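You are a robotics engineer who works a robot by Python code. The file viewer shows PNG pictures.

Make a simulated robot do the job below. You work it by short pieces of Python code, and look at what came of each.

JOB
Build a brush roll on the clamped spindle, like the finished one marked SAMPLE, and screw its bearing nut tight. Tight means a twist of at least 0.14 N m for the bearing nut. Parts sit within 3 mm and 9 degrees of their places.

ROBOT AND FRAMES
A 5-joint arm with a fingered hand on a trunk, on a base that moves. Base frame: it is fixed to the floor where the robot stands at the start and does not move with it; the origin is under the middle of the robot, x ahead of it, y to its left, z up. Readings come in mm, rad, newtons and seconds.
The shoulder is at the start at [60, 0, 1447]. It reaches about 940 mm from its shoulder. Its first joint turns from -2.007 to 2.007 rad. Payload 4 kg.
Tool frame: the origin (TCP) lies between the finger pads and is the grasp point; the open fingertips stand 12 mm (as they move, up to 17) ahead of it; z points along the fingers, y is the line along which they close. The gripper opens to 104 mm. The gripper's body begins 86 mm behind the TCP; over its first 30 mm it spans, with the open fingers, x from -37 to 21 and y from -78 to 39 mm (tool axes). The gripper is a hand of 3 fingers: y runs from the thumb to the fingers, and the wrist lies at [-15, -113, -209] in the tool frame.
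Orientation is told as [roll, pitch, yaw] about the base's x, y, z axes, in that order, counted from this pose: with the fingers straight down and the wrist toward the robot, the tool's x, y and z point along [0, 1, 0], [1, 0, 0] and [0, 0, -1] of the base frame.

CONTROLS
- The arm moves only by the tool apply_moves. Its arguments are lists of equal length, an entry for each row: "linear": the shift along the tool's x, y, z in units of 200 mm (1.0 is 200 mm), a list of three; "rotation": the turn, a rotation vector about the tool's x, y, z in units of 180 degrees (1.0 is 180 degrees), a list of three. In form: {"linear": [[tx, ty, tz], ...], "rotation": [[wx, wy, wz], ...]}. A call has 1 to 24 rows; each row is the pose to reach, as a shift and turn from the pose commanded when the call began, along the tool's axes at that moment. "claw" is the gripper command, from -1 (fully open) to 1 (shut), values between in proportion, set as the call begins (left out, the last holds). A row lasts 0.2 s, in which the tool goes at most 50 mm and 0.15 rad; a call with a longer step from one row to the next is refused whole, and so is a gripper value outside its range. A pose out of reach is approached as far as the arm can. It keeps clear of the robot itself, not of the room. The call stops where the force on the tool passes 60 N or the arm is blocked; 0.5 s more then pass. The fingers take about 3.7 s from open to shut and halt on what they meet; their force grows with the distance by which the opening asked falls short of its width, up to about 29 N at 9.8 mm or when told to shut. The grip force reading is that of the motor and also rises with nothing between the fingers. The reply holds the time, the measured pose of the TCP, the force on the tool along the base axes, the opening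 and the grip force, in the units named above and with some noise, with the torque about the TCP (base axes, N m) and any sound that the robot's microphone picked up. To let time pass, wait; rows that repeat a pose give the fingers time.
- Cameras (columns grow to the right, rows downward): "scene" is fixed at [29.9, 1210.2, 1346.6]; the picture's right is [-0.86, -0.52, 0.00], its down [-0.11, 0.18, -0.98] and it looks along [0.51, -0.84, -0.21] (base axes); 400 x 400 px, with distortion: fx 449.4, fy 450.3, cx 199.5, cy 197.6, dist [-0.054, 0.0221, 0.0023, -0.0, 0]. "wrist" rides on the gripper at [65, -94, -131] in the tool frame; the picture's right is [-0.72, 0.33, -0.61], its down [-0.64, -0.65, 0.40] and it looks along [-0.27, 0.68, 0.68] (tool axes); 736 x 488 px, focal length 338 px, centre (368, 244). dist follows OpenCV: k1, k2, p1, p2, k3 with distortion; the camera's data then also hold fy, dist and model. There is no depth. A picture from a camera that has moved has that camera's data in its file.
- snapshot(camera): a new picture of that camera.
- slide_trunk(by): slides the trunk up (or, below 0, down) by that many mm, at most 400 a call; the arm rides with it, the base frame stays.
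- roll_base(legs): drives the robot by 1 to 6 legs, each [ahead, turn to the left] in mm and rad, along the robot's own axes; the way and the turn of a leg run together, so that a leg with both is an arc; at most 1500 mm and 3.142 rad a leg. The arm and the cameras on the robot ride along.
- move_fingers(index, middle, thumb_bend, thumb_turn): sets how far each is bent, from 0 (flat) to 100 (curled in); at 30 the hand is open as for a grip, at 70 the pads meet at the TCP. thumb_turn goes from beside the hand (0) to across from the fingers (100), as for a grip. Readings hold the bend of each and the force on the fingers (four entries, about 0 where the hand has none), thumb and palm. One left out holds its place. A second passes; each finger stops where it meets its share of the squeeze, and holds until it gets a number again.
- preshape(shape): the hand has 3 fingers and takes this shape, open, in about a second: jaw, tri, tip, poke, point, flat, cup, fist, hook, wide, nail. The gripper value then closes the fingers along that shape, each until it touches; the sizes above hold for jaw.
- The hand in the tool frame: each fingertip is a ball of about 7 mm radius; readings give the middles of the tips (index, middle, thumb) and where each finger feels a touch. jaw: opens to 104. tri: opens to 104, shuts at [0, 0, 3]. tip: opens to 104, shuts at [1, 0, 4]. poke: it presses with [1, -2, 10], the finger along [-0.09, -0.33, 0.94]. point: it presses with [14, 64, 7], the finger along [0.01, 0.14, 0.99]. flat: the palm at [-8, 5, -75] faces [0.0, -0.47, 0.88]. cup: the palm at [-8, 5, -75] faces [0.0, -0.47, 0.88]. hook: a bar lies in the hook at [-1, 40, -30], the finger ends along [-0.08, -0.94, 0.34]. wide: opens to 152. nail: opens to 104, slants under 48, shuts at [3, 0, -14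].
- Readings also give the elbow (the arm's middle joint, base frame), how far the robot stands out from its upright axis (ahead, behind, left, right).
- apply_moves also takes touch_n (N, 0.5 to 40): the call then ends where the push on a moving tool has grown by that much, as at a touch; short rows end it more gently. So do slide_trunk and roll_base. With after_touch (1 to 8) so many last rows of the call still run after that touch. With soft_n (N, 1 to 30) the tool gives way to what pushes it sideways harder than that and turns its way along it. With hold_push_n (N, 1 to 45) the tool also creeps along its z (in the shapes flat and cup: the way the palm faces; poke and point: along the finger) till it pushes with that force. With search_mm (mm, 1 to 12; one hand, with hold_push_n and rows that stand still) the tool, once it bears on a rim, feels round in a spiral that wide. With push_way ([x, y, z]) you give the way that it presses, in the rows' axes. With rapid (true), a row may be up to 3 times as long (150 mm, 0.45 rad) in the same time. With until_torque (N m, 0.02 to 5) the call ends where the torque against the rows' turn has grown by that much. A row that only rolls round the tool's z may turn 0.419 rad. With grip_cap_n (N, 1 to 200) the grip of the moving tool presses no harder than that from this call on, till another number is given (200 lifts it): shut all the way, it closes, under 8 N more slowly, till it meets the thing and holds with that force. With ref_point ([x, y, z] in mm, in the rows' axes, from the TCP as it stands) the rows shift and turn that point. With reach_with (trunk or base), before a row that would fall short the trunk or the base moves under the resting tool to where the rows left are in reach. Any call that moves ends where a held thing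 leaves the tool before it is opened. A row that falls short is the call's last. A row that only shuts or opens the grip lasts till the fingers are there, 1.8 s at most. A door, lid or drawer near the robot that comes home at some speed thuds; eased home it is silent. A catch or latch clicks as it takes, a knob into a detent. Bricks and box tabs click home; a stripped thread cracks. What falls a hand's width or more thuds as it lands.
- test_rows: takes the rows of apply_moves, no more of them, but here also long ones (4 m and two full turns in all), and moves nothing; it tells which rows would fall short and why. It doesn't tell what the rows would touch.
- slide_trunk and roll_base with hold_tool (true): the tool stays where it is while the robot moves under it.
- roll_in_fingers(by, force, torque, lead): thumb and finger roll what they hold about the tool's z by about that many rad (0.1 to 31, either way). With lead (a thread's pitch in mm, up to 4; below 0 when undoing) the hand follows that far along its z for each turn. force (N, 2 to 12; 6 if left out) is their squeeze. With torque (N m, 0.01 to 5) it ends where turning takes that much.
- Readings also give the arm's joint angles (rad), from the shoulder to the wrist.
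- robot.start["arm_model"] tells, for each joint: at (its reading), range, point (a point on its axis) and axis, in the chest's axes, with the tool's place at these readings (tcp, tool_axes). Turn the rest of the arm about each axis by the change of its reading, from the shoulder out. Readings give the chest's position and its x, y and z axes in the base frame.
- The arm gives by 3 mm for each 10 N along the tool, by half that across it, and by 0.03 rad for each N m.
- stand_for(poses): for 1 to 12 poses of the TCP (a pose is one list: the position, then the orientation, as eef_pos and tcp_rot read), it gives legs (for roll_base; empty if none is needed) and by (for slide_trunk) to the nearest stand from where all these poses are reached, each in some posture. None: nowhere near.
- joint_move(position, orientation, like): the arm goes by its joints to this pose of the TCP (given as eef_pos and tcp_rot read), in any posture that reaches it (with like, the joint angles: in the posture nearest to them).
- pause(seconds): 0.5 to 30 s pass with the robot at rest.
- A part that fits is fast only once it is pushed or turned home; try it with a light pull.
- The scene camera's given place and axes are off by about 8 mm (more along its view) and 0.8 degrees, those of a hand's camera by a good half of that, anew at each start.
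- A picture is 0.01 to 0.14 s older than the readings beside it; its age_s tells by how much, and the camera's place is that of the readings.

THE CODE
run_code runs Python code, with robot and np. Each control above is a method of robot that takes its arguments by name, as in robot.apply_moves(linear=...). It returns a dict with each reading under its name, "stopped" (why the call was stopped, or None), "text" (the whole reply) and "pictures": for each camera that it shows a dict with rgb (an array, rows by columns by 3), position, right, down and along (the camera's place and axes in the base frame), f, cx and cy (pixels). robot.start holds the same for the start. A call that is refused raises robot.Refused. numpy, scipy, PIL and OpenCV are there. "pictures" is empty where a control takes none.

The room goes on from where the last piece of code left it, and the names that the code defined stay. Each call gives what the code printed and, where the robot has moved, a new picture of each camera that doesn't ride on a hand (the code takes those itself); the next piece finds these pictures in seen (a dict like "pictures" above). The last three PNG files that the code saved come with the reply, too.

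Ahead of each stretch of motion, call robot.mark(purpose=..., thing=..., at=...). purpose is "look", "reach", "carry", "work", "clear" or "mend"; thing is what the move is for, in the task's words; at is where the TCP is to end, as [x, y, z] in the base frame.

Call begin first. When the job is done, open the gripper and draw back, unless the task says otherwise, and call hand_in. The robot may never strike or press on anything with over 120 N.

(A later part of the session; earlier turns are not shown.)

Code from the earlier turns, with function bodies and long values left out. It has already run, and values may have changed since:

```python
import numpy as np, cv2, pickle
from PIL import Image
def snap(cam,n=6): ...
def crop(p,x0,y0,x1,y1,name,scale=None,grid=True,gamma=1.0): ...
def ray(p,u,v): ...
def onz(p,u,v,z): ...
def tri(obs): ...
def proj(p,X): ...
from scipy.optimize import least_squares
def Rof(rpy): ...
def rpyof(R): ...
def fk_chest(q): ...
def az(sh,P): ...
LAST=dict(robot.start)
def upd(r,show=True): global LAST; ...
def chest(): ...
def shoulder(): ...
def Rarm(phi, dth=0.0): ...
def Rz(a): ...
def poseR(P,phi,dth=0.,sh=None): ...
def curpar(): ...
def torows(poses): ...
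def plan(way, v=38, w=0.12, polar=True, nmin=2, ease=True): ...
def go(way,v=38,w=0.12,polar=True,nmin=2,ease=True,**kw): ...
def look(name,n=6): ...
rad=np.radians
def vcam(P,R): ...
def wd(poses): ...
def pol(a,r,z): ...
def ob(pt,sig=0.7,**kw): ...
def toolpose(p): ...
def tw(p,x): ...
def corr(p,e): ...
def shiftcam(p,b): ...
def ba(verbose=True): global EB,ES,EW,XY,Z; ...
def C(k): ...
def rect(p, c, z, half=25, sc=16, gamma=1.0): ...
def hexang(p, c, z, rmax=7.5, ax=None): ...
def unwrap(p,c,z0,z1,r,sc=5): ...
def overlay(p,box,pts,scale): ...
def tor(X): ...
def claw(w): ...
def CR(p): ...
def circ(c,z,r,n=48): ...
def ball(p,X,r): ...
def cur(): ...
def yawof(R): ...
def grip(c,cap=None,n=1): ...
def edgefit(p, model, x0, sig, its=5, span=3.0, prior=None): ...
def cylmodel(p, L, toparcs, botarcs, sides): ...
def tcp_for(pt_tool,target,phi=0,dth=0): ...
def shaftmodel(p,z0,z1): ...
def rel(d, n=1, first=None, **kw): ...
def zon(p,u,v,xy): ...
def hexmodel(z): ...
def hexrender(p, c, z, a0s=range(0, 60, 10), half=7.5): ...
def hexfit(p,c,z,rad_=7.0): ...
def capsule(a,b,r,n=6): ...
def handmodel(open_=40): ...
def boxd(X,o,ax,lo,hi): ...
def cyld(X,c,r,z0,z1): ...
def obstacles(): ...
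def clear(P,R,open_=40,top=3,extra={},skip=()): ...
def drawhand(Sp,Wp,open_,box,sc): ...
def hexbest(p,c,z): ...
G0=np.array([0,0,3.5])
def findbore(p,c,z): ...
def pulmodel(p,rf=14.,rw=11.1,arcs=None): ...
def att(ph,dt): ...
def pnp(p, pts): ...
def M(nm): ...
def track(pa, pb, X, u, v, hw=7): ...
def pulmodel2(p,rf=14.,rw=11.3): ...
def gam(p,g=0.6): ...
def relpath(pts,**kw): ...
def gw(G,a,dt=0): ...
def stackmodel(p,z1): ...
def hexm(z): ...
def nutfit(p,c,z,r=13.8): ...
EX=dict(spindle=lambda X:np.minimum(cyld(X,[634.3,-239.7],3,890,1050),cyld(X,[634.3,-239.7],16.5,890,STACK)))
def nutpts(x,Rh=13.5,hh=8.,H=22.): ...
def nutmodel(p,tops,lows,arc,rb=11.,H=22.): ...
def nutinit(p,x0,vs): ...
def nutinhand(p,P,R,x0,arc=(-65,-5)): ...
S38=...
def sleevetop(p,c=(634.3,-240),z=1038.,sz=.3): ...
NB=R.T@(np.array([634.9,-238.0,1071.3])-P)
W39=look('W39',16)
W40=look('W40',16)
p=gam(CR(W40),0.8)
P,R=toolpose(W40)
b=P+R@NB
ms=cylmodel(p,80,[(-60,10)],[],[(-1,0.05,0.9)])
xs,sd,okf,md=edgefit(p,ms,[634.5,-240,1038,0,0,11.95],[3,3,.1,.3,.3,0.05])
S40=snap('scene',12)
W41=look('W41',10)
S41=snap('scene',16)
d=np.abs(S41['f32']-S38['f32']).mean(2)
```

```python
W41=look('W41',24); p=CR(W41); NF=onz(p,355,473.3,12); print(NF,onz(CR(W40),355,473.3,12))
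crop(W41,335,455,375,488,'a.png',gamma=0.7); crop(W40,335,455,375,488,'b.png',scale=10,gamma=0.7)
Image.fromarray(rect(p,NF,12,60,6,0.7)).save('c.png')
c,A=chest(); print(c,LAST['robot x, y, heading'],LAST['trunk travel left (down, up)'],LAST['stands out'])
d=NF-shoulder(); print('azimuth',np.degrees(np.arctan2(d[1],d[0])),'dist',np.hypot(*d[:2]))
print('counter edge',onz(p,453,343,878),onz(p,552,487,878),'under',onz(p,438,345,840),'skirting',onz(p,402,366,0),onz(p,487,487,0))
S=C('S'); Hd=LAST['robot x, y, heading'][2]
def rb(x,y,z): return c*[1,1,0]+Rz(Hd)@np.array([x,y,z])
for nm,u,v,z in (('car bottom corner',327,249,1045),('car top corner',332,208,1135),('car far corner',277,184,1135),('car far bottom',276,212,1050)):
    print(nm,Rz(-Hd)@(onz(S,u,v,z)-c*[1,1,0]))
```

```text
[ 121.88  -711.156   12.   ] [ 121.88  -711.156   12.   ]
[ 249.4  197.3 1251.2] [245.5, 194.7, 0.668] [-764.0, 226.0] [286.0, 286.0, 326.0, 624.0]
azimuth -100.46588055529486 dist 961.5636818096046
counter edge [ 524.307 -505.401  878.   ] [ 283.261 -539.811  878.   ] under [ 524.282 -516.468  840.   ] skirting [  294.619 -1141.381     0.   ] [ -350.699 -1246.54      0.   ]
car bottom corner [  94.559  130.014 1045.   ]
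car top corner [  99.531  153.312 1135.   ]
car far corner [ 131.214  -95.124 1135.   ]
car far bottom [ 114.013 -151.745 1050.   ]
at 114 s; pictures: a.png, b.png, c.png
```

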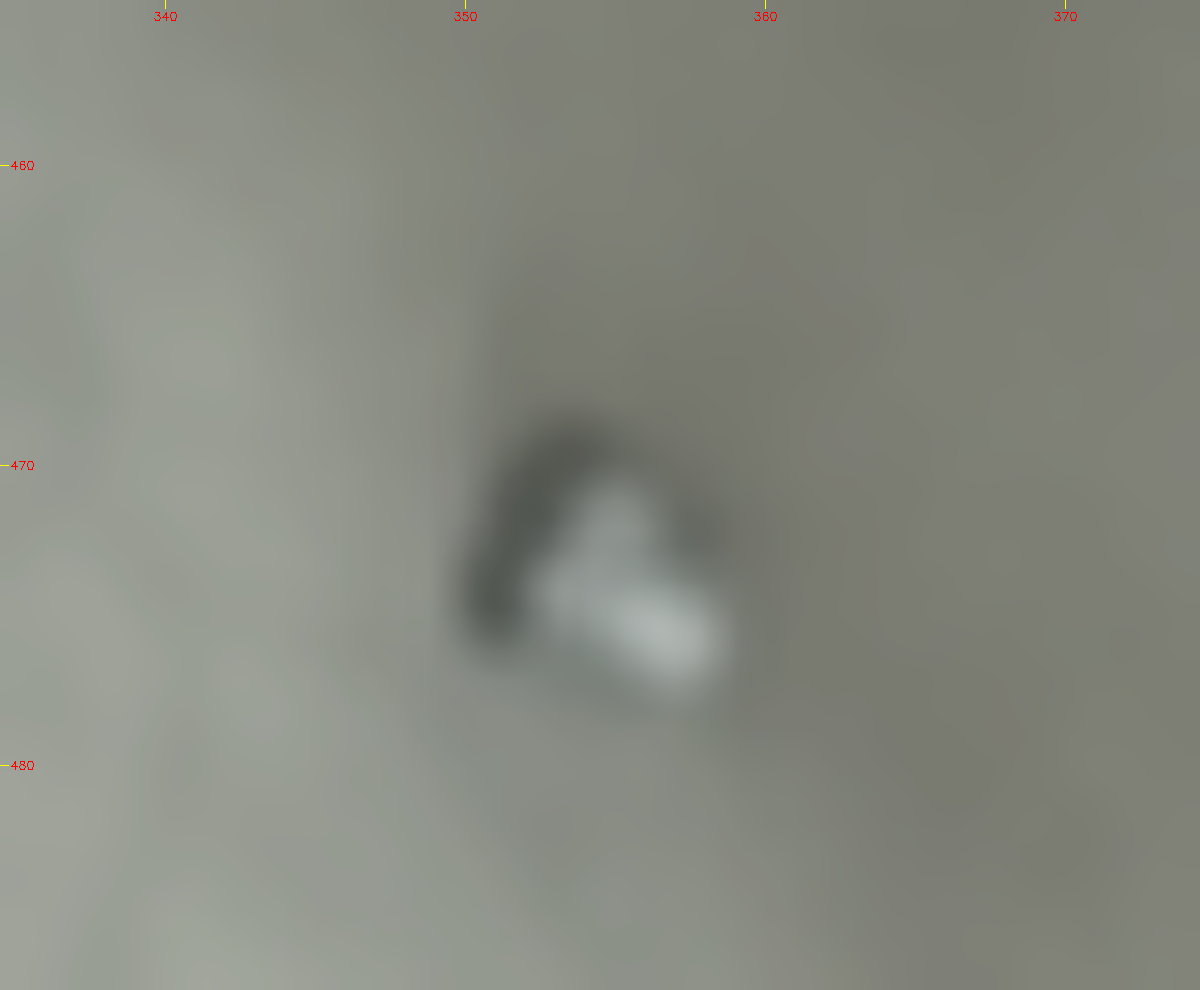

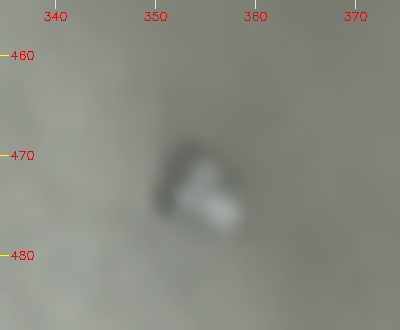

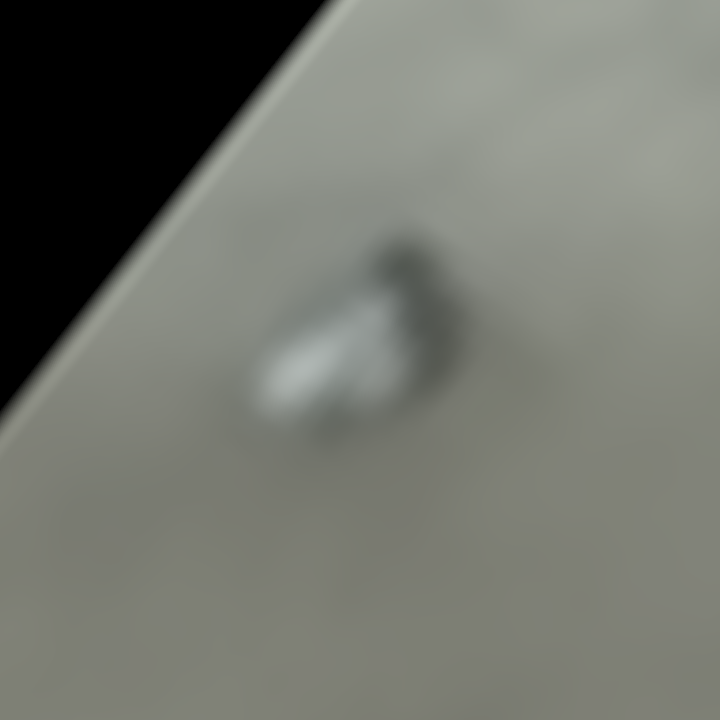

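```python
P,R=cur()
way=[(P+[-8,12,28],rad(-6),0),(pol(-30,470,1090),rad(-25),0),(pol(19,410,1045),rad(-50),0)]
ps_=plan(way,v=47,w=0.145); print(len(ps_),wd(ps_),sorted(clear(a,b,40,1,EX)[0] for a,b in ps_)[:3]); t=robot.test_rows(**torows(ps_))['text']; print(t)
print('leg',onz(C('W0'),17,269,0))
if 'every row' in t:
    robot.mark(purpose='mend',thing='bearing nut',at=[122,-711,14])
    go(way,v=47,w=0.145,claw=claw(42),grip_cap_n=200); print(LAST['elbow'],LAST['stands out'])
    r=upd(robot.roll_base(legs=[[-80,0],[0,-2.05]])); print(r['robot x, y, heading'],r['stands out'],r['chest position'],r['elbow'])
    W42=look('W42',24); p=CR(W42); print(proj(p,NF)); crop(W42,0,0,736,488,'a.png',scale=2,gamma=0.8); Image.fromarray(rect(p,NF,12,60,6,0.7)).save('c.png')
```

```text
16 [463, 436, 410, 389, 371, 354, 338, 322, 306, 291, 277, 265, 254, 247, 242, 241] [(26.4, 'index', 'spindle'), (34.7, 'index', 'spindle'), (59.8, 'index', 'spindle')]
would fall short: row 12, 13, 14, 15, 16 (row 12: joint 3 at its end (1 is at the shoulder); short by 23.0 mm and 0.035 rad; the last pose is in reach with the trunk moved by 100.0 mm; with reach_with the robot looks for a place from which the rows are in reach)
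fingertips at the last pose, as now bent (base frame): [[688.0, 370.0, 1044.0], [665.0, 335.0, 1085.0], [677.0, 372.0, 1044.0]]
leg [485.053 461.026   0.   ]
at 114 s; pictures: scene
```

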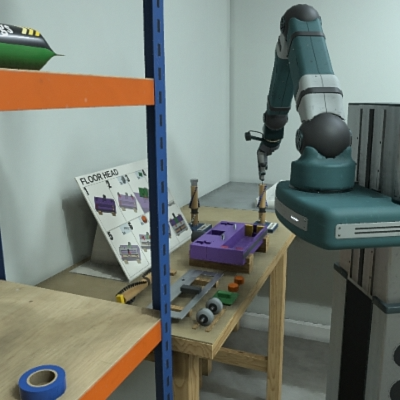

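```python
way=[(P+[-8,12,28],rad(-6),0),(pol(-30,470,1090),rad(-12),0),(pol(19,415,1045),rad(-20),0)]
ps_=plan(way,v=47,w=0.145); print(len(ps_),wd(ps_),sorted(clear(a,b,40,1,EX)[0] for a,b in ps_)[:3]); t=robot.test_rows(**torows(ps_))['text']; print(t)
if 'every row' in t:
    robot.mark(purpose='mend',thing='bearing nut',at=[122,-711,14])
    go(way,v=47,w=0.145,claw=claw(42),grip_cap_n=200); print(LAST['elbow'],LAST['stands out'])
    r=upd(robot.roll_base(legs=[[-80,0],[0,-2.05]])); print(r['robot x, y, heading'],r['stands out'],r['chest position'],r['elbow'])
    W42=look('W42',24); p=CR(W42); print(proj(p,NF)); crop(W42,0,0,736,488,'a.png',scale=2,gamma=0.8); Image.fromarray(rect(p,NF,12,60,6,0.7)).save('c.png')
```

```text
16 [463, 436, 412, 394, 378, 364, 351, 340, 329, 319, 310, 302, 296, 291, 289, 289] [(26.5, 'index', 'spindle'), (34.8, 'index', 'spindle'), (60.6, 'index', 'spindle')]
every row is in reach
fingertips at the last pose, as now bent (base frame): [[691.0, 372.0, 1043.0], [684.0, 350.0, 1096.0], [680.0, 370.0, 1043.0]]
{'stopped': None, 'time': 117.4, 'eef_pos': [686.0, 369.7, 1045.7], 'tcp_rot': [0.213, 0.0, -0.005], 'wrist_force': [0.7, -0.4, 0.5], 'moment': [0.02, 0.0, 0.02], 'gripper_width': 41.3, 'grip_force': 0.0, 'finger forces': [0.0, 0.1, 0.0, 0.1, 0.0, 0.1], 'fingertips': [[-0.3, 28.4, 3.2], [-9.4, -5.0, -47.5], [-0.2, -29.3, 2.7]], 'joint angles': [0.4, 0.278, 0.0, 2.512, 0.0, -0.323, 0.347]}
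    ["joints allow a turn about the tool's z of: [0.0, 0.0]"]
[419.7, 267.3, 1567.8] [493.0, 286.0, 326.0, 326.0]
{'stopped': None, 'time': 123.5, 'eef_pos': [118.8, -317.4, 1047.3], 'tcp_rot': [0.214, 0.0, -2.098], 'wrist_force': [0.2, -0.4, 0.0], 'moment': [-0.02, 0.04, 0.01], 'gripper_width': 41.3, 'grip_force': 0.1, 'finger forces': [0.0, 0.0, 0.0, 0.0, 0.0, 0.0], 'fingertips': [[-0.3, 28.4, 3.2], [-9.4, -5.0, -47.5], [-0.2, -29.3, 2.7]], 'joint angles': [0.398, 0.276, 0.0, 2.512, 0.0, -0.323, 0.349]}
[186.6, 147.0, -1.426] [493.0, 286.0, 326.0, 326.0] [186.5, 148.2, 1251.2] [164.3, -35.6, 1566.9]
[213.887 319.004]
at 124 s; pictures: scene, a.png, c.png
```

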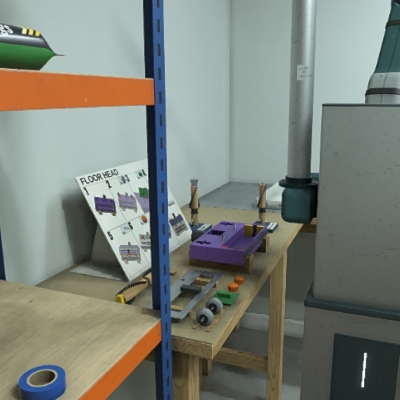

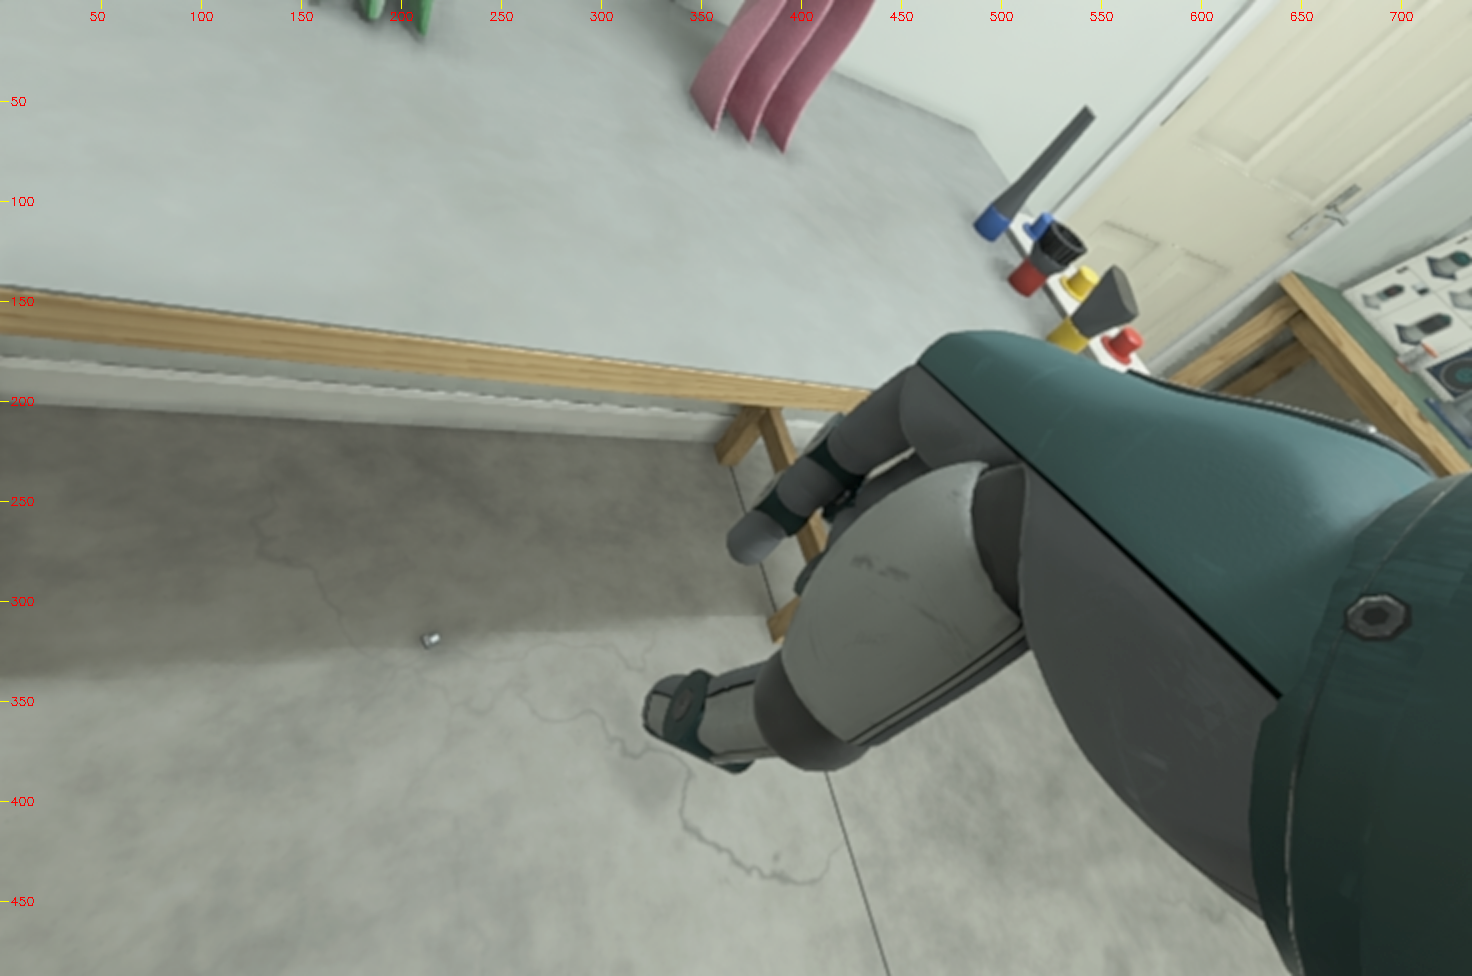

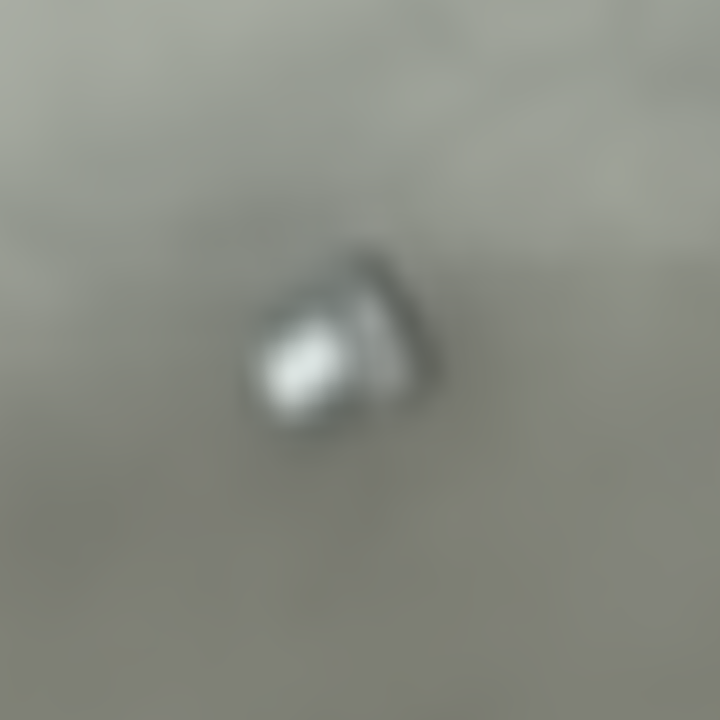

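```python
NF=onz(p,215,319.3,12); print(NF)
E=[onz(p,u,v,878) for u,v in((2,143.5),(200,167.5),(430,194))]; print(E,[onz(p,u,v,838) for u,v in((2,166),(200,184))],'leg',onz(p,388,321,0))
B=Rz(rad(8.35)); c,A=chest(); fw=A[:,0]
P,R=cur(); X=np.vstack([np.array(v) for v in handmodel(42).values()]); Xw=P+X[:,:3]@R.T+135*fw
gap=((Xw-E[1])@B[:,1]-X[:,3]).min(); print('gap to counter',gap)
if gap>40:
    r=upd(robot.roll_base(legs=[[135,0]])); print(r['robot x, y, heading'],r['chest position'])
    P,R=cur(); gap=((P+X[:,:3]@R.T-E[1])@B[:,1]-X[:,3]).min(); print('gap',gap,'bench edge from centre',(M('tc/table')-chest()[0])@B[:,0])
    if gap>35 and not r['stopped']:
        r=upd(robot.slide_trunk(by=-400))
        if not r['stopped']: r=upd(robot.slide_trunk(by=-340))
        print(r['chest position'],r['elbow'])
        W43=look('W43',24); p=CR(W43); print(proj(p,NF)); crop(W43,0,0,736,488,'a.png',scale=2,gamma=0.8); Image.fromarray(rect(p,NF,12,40,9,0.7)).save('c.png')
```

```text
[ 118.357 -710.187   12.   ]
[array([ 369.329, -530.114,  878.   ]), array([ 211.726, -552.295,  878.   ]), array([-128.326, -603.291,  878.   ])] [array([ 381.441, -536.919,  838.   ]), array([ 209.915, -563.048,  838.   ])] leg [-569.638 -734.193    0.   ]
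gap to counter 66.44510086268326
{'stopped': None, 'time': 125.1, 'eef_pos': [139.3, -452.1, 1045.6], 'tcp_rot': [0.215, 0.0, -2.096], 'wrist_force': [-0.5, -0.5, -0.6], 'moment': [0.0, -0.01, -0.01], 'gripper_width': 41.3, 'grip_force': 0.0, 'finger forces': [0.1, 0.0, 0.0, 0.0, 0.0, 0.0], 'fingertips': [[-0.3, 28.4, 3.2], [-9.4, -5.0, -47.5], [-0.2, -29.3, 2.7]], 'joint angles': [0.398, 0.276, 0.0, 2.512, 0.0, -0.323, 0.349]}
[208.9, 12.3, -1.424] [207.5, 12.2, 1250.3]
gap 64.75917668232464 bench edge from centre 274.9826886409155
{'stopped': None, 'time': 130.4, 'eef_pos': [141.1, -451.3, 646.5], 'tcp_rot': [0.216, 0.0, -2.095], 'wrist_force': [0.6, 0.0, 0.6], 'moment': [0.04, 0.02, 0.01], 'gripper_width': 41.3, 'grip_force': 0.1, 'finger forces': [0.0, 0.0, 0.1, 0.1, 0.1, 0.0], 'fingertips': [[-0.3, 28.4, 3.2], [-9.4, -5.0, -47.5], [-0.2, -29.3, 2.7]], 'joint angles': [0.398, 0.274, 0.0, 2.512, 0.0, -0.321, 0.349]}
{'stopped': None, 'time': 134.9, 'eef_pos': [139.5, -451.5, 307.8], 'tcp_rot': [0.216, -0.002, -2.095], 'wrist_force': [-0.2, -0.3, 0.0], 'moment': [-0.01, 0.03, 0.02], 'gripper_width': 41.3, 'grip_force': 0.1, 'finger forces': [0.0, 0.0, 0.2, 0.0, 0.0, 0.1], 'fingertips': [[-0.3, 28.4, 3.2], [-9.4, -5.0, -47.5], [-0.2, -29.3, 2.7]], 'joint angles': [0.398, 0.272, 0.0, 2.512, 0.0, -0.319, 0.349]}
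[207.2, 14.1, 511.3] [183.6, -169.3, 828.3]
[274.368 229.547]
at 135 s; pictures: scene, a.png, c.png
```

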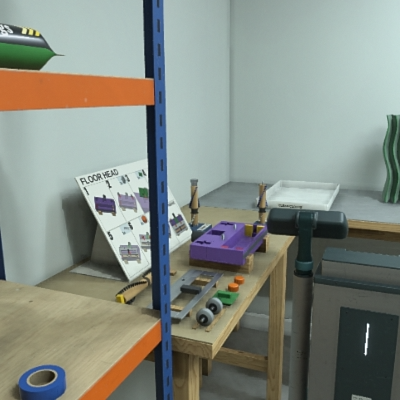

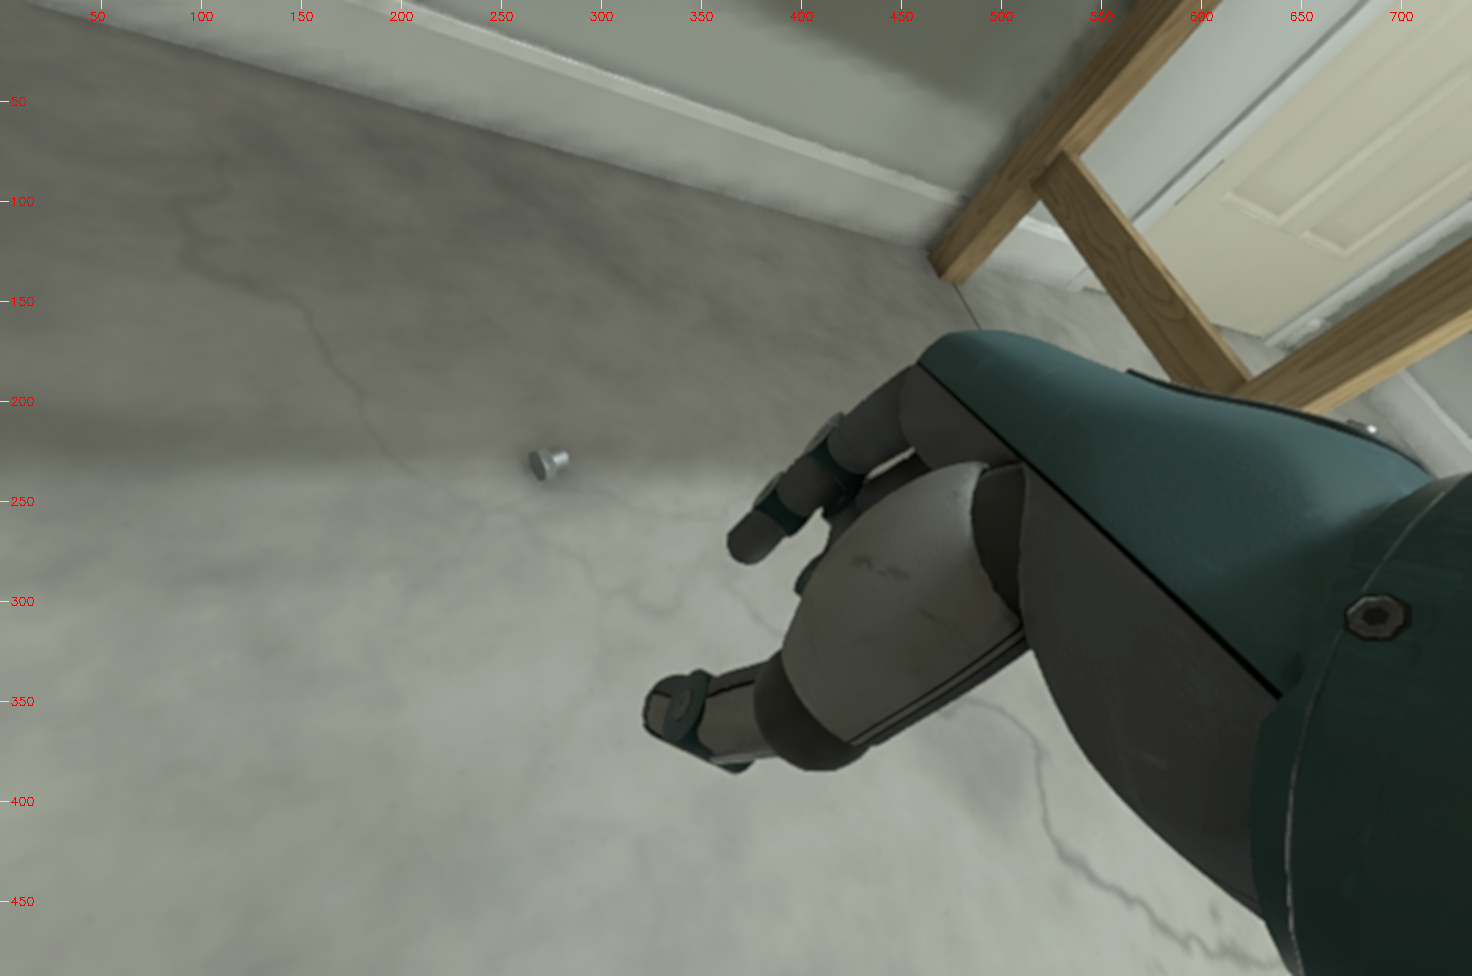

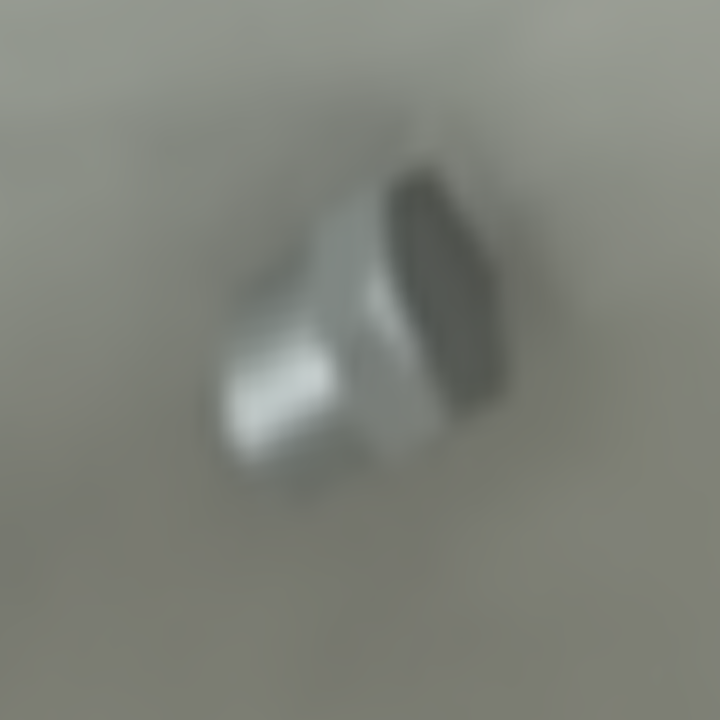

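```python
NF=np.array([118.5,-708.5,11.5]); U=np.array([np.cos(rad(33)),np.sin(rad(33)),0])
way=[gw(NF+10*U+[0,0,42],54)]
ps_=plan(way,v=47,w=0.145); print(len(ps_),wd(ps_),yawof(ps_[-1][1])); t=robot.test_rows(**torows(ps_))['text']; print(t)
if 'every row' in t:
    go(way,v=47,w=0.145)
    W44=look('W44',24); p=CR(W44); print(cur()[0]+cur()[1]@G0,proj(p,NF)); crop(W44,250,250,420,390,'a.png',gamma=0.8); crop(W43,255,215,295,247,'b.png',gamma=0.8)
```

```text
12 [299, 324, 354, 384, 413, 441, 468, 494, 519, 543, 563, 572] -55.631568888838416
every row is in reach
fingertips at the last pose, as now bent (base frame): [[143.0, -727.0, 51.0], [146.0, -686.0, 96.0], [111.0, -679.0, 52.0]]
{'stopped': None, 'time': 137.6, 'eef_pos': [127.0, -699.8, 53.5], 'tcp_rot': [-0.692, 0.006, -0.968], 'wrist_force': [-0.2, -0.4, 0.1], 'moment': [0.02, 0.0, 0.0], 'gripper_width': 41.3, 'grip_force': 0.2, 'finger forces': [0.0, 0.1, 0.1, 0.1, 0.0, 0.0], 'fingertips': [[-0.3, 28.4, 3.2], [-9.4, -5.0, -47.5], [-0.2, -29.3, 2.7]], 'joint angles': [0.253, 1.356, 0.0, 1.44, 0.0, -0.559, -0.949]}
    ["joints allow a turn about the tool's z of: [0.0, 0.0]"]
[ 125.629 -701.029   51.589] [302.798 305.55 ]
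at 138 s; pictures: scene, a.png, b.png
```

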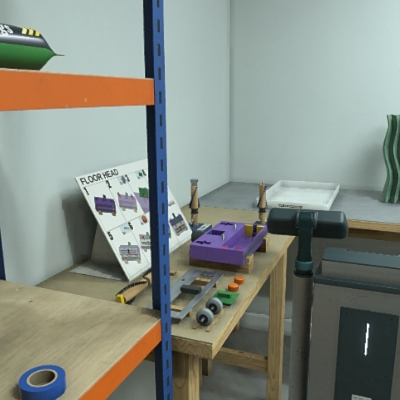

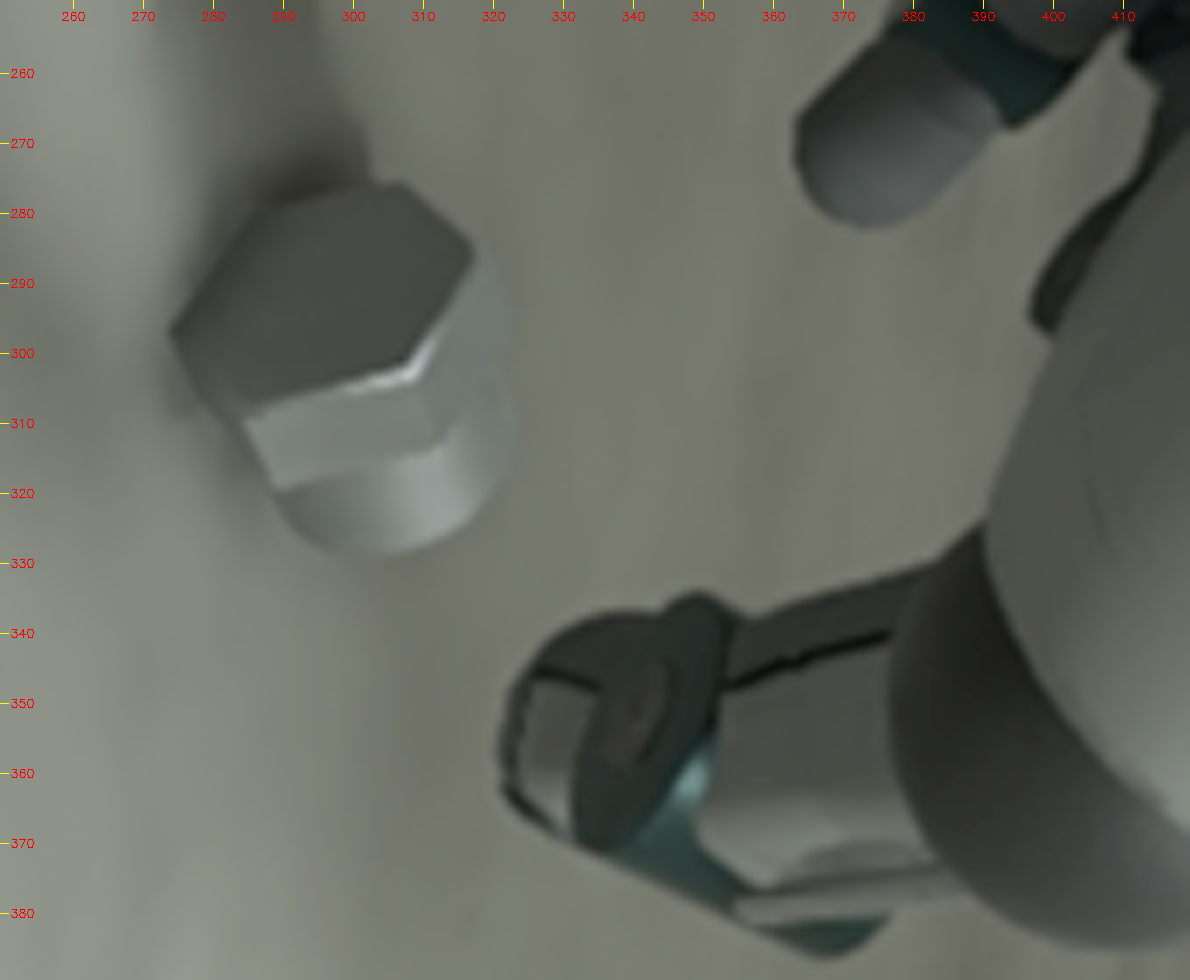

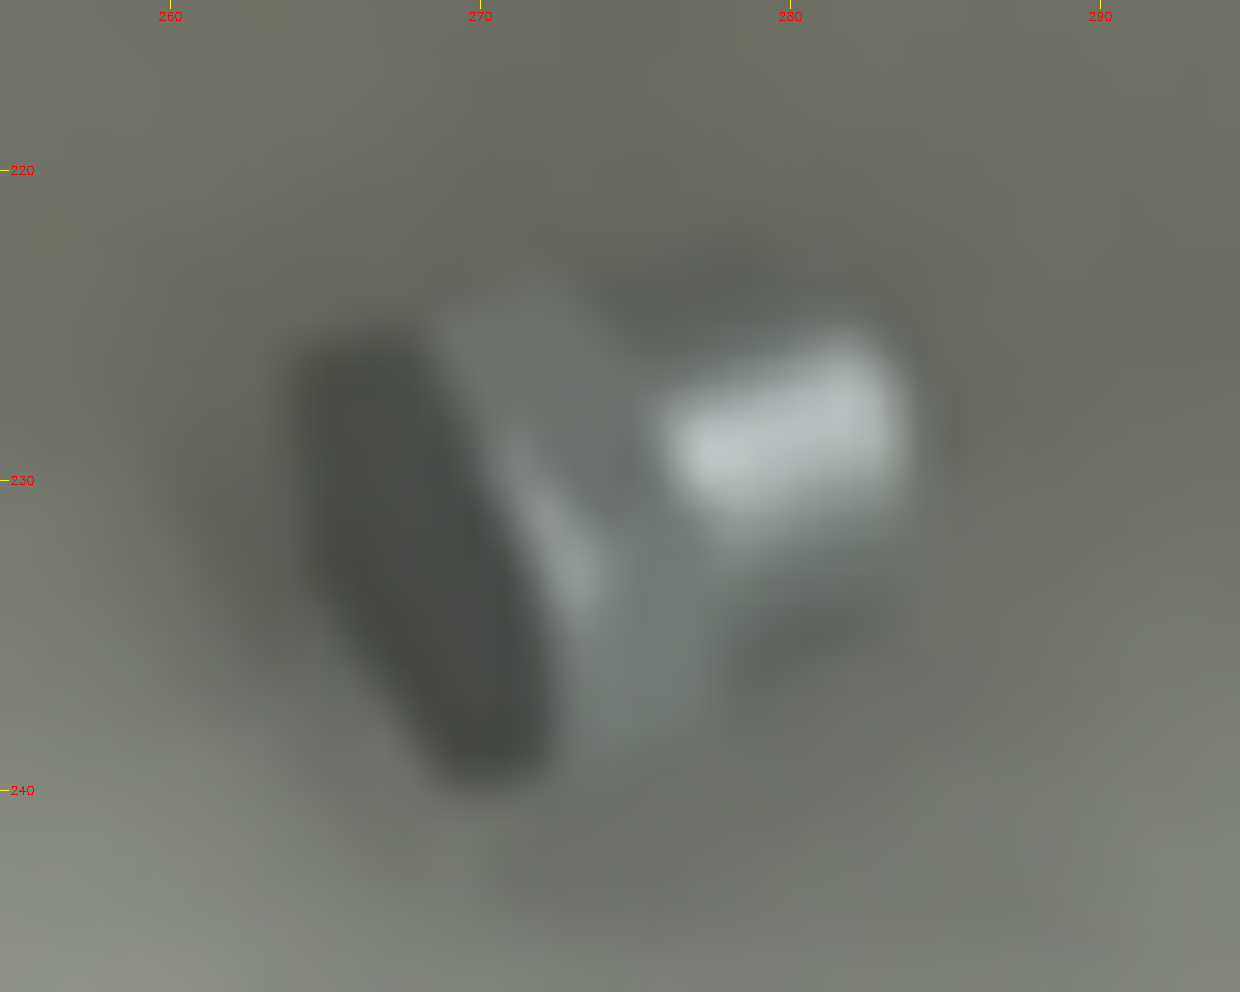

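```python
def nutframe(x):
    # x: top centre, axis azimuth, axis elevation, spin
    a=np.array([np.cos(rad(x[3]))*np.cos(rad(x[4])),np.sin(rad(x[3]))*np.cos(rad(x[4])),np.sin(rad(x[4]))]); e1=np.array([-np.sin(rad(x[3])),np.cos(rad(x[3])),0]); e2=np.cross(a,e1)
    return a,e1,e2
def nv(x,k,dz=0,Rh=13.6):
    a,e1,e2=nutframe(x); t=rad(x[5]+60*k); return x[:3]+Rh*(np.cos(t)*e1+np.sin(t)*e2)-dz*a
p=CR(W44); p3=CR(W43)
v44=[(0,0,284.5,309),(1,0,308.7,303.3),(2,0,317.5,285.7),(3,0,307.3,275.5),(5,0,273.5,297),(1,8,311.5,313.5),(0,8,289,319.7)]
def rim(x,H,r,pc,a0=-70,a1=60):
    a,e1,e2=nutframe(x); d=pc['position']-x[:3]; f1=d-(d@a)*a; f1/=np.linalg.norm(f1); f2=np.cross(a,f1); t=rad(np.linspace(a0,a1,200)); return x[:3]-H*a+r*(np.outer(np.cos(t),f1)+np.outer(np.sin(t),f2))
rimpx=np.array([(293,325.3),(302,329),(310,327.7),(318,322),(322.5,313)])
def res(x):
    r=list(np.ravel([proj(p,nv(x,k,dz/8*x[7],x[6]))-[u,v] for k,dz,u,v in v44])/0.6)
    c=proj(p,rim(x,x[8],x[9],p,-90,90)); r+=[np.linalg.norm(c-q,axis=1).min()/0.5 for q in rimpx]
    r+=list((proj(p3,x[:3])-[268.5,232.6])/1.5)+[(x[6]-13.6)/.15,(x[7]-8)/.5,(x[8]-22)/1,(x[9]-11)/.3,(x[2]-12.5)/1.5,x[4]/6]
    return r
s=least_squares(res,[*(NF+11*U),33,0,0,13.6,8,22,11]); xf=s.x; print(xf,np.round(s.fun,1))
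Image.fromarray(overlay(gam(p,0.8),(260,265,335,340),[([nv(xf,k,0,xf[6]) for k in range(7)],(255,0,0)),([nv(xf,k,xf[7],xf[6]) for k in range(3)],(255,0,0)),(rim(xf,xf[8],xf[9],p),(0,255,0))],12)).save('a.png')
```

```text
[ 128.58  -702.547   10.387   33.43    -0.757   -0.115   13.529    8.533   21.591   10.584] [-0.4  0.7 -1.3  0.4  1.8  0.5 -0.8 -0.3 -0.1  0.2  1.  -0.5  0.2 -1.2  1.   0.1  0.7  0.2  0.9 -0.6  0.3 -0.5  1.1 -0.4 -1.4 -1.4 -0.1]
at 138 s; pictures: a.png
```

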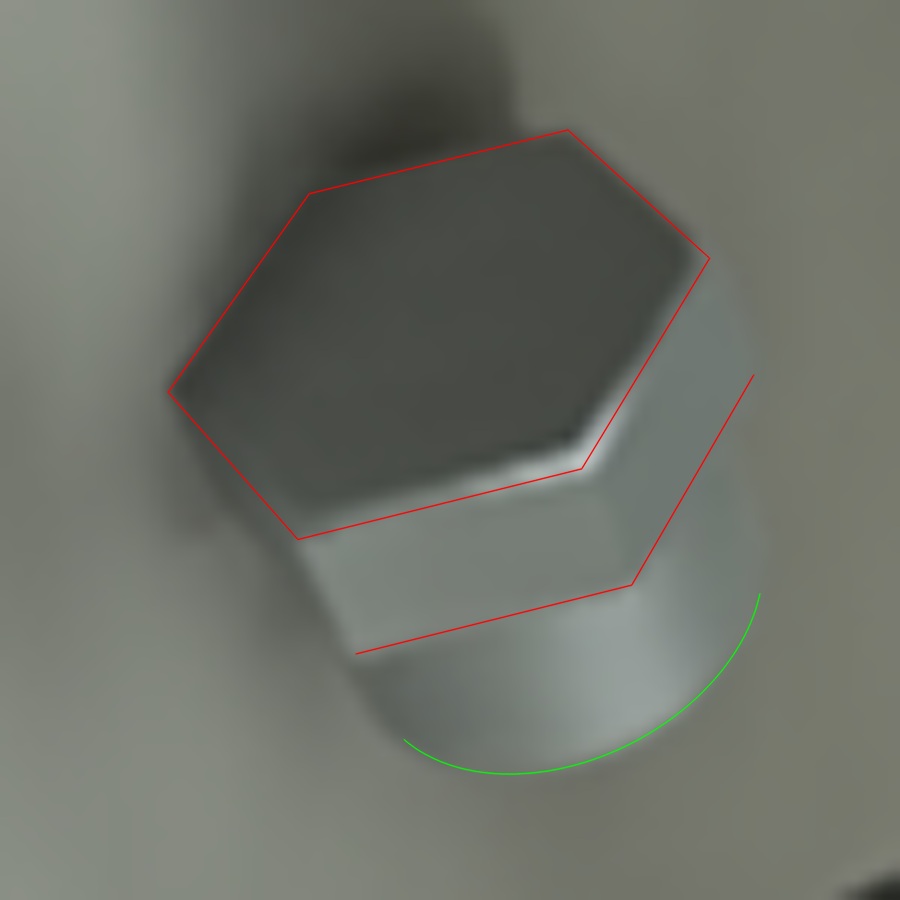

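```python
a,e1,e2=nutframe(xf); Gt=xf[:3]-15.2*a; P,R=toolpose(W44); G=P+R@G0; d=Gt-G; print(Gt,d)
r=relpath([d*0.3,[d[0]*0.9,d[1]*0.9,d[2]*0.6],[d[0],d[1],d[2]+9]],claw=claw(38))
r=relpath([[0,0,-z] for z in np.arange(1.5,14,1.5)],touch_n=2)
W45=look('W45',24); p=CR(W45); P,R=toolpose(W45); print('G',P+R@G0)
Image.fromarray(overlay(gam(p,0.8),(310,255,410,375),[([nv(xf,k,0,xf[6]) for k in range(7)],(255,0,0)),([nv(xf,k,xf[7],xf[6]) for k in range(3)],(255,0,0)),(rim(xf,xf[8],xf[9],p),(0,255,0))],8)).save('a.png'); crop(W45,320,255,400,345,'b.png',gamma=0.7)
```

```text
[ 115.896 -710.921   10.588] [ -9.732  -9.892 -41.001]
{'stopped': None, 'time': 138.8, 'eef_pos': [119.9, -712.1, 23.8], 'tcp_rot': [-0.692, 0.005, -0.976], 'wrist_force': [0.3, 0.2, 0.7], 'moment': [-0.03, -0.03, 0.04], 'gripper_width': 38.5, 'grip_force': 0.2, 'finger forces': [0.0, 0.1, 0.0, 0.0, 0.1, 0.0], 'fingertips': [[-0.4, 26.3, 3.9], [-9.4, -5.0, -47.5], [0.0, -27.2, 2.3]], 'joint angles': [0.264, 1.466, 0.0, 1.295, 0.0, -0.525, -0.948]}
    ["joints allow a turn about the tool's z of: [0.0, 0.0]"]
{'stopped': "stopped in row 9: the force on the tool changed by as much as was asked; the commanded pose now lies on the row's line, as far along as the tool got", 'time': 141.1, 'eef_pos': [120.6, -711.9, 11.7], 'tcp_rot': [-0.695, 0.007, -0.979], 'wrist_force': [-0.1, -0.5, -0.5], 'moment': [-0.01, 0.0, 0.0], 'gripper_width': 38.5, 'grip_force': 0.0, 'finger forces': [0.3, 0.0, 0.0, 0.1, 0.1, 0.1], 'fingertips': [[-0.4, 26.3, 3.9], [-9.4, -5.0, -47.5], [0.0, -27.2, 2.3]], 'joint angles': [0.264, 1.499, 0.0, 1.26, 0.0, -0.524, -0.948]}
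    ["joints allow a turn about the tool's z of: [0.0, 0.0]", "stopped in row 9: the force on the tool changed by as much as was asked; the commanded pose now lies on the row's line, as far along as the tool got"]
G [ 118.176 -711.593    9.055]
at 141 s; pictures: scene, a.png, b.png
```

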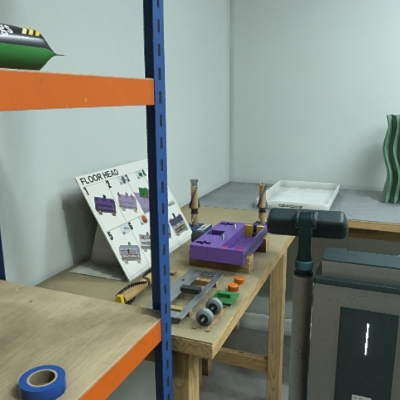

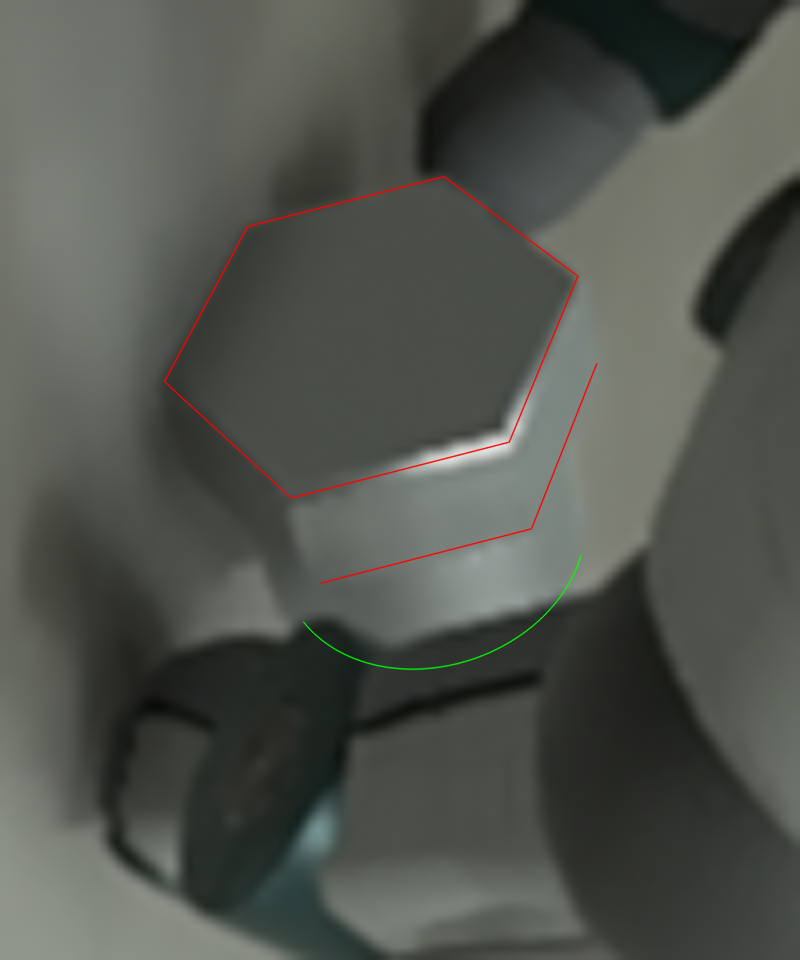

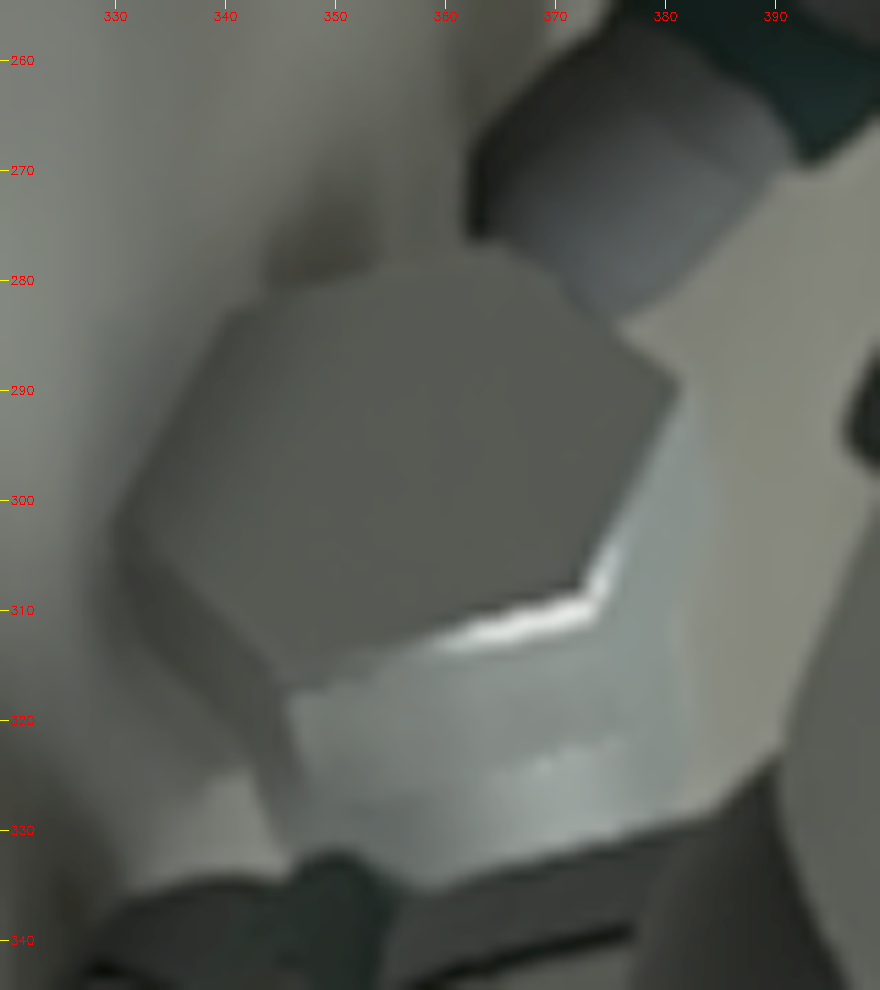

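```python
r=rel([-2.4,0.5,1.2],n=1)
W46=look('W46',12); p=CR(W46); P,R=toolpose(W46); uv=track(CR(W45),p,nv(xf,1),373,309); off=onz(p,*uv,nv(xf,1)[2])-onz(CR(W45),373,309,nv(xf,1)[2]); print('G',P+R@G0,'picture shift',np.array(uv)-[373,309],'expected',proj(p,nv(xf,1))-proj(CR(W45),nv(xf,1)))
if np.linalg.norm(P+R@G0-Gt)<2.6:
    grip(1,7,n=3)
    W47=look('W47',16); crop(W47,320,255,400,345,'b.png',gamma=0.7)
```

```text
{'stopped': None, 'time': 142.3, 'eef_pos': [116.5, -711.9, 12.4], 'tcp_rot': [-0.695, 0.007, -0.98], 'wrist_force': [-0.1, -0.7, -0.1], 'moment': [0.0, 0.0, 0.0], 'gripper_width': 38.5, 'grip_force': 0.1, 'finger forces': [0.1, 0.1, 0.0, 0.0, 0.1, 0.0], 'fingertips': [[-0.4, 26.3, 3.9], [-9.4, -5.0, -47.5], [0.0, -27.2, 2.3]], 'joint angles': [0.267, 1.496, 0.0, 1.265, 0.0, -0.525, -0.951]}
    ["joints allow a turn about the tool's z of: [0.0, 0.0]"]
G [ 115.442 -712.734    8.441] picture shift [-1.807 -5.926] expected [ 0.593 -4.326]
at 142 s; pictures: scene
```

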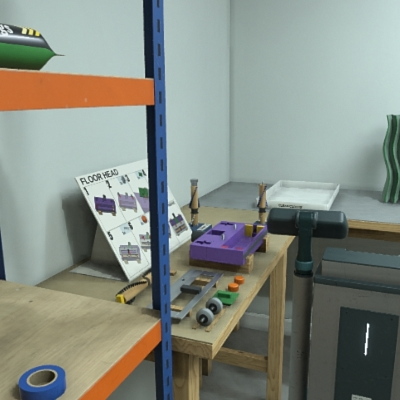

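```python
grip(1,7,n=3)
W47=look('W47',16); Image.fromarray(np.hstack([overlay(gam(W46),(320,255,400,345),[],9),overlay(gam(W47),(320,255,400,345),[],9)])).save('a.png'); crop(W47,320,255,400,345,'b.png',gamma=0.7)
```

```text
{'stopped': None, 'time': 144.3, 'eef_pos': [116.5, -711.8, 12.4], 'tcp_rot': [-0.695, 0.007, -0.98], 'wrist_force': [-0.6, 0.4, 1.0], 'moment': [0.02, 0.0, 0.01], 'gripper_width': 18.3, 'grip_force': 3.0, 'finger forces': [2.2, 0.0, 0.0, 0.1, 2.4, 0.1], 'fingertips': [[0.1, 16.0, 3.4], [-7.6, -3.7, -53.5], [-0.5, -16.7, 2.7]], 'joint angles': [0.267, 1.496, 0.0, 1.265, 0.0, -0.525, -0.951]}
    ['mean force: [0.24, -0.13, -0.06]', 'touch: [[-1.1, 11.3, 2.0], -, [-0.2, -11.3, -0.1]]', "joints allow a turn about the tool's z of: [0.0, 0.0]"]
at 144 s; pictures: scene, a.png, b.png
```

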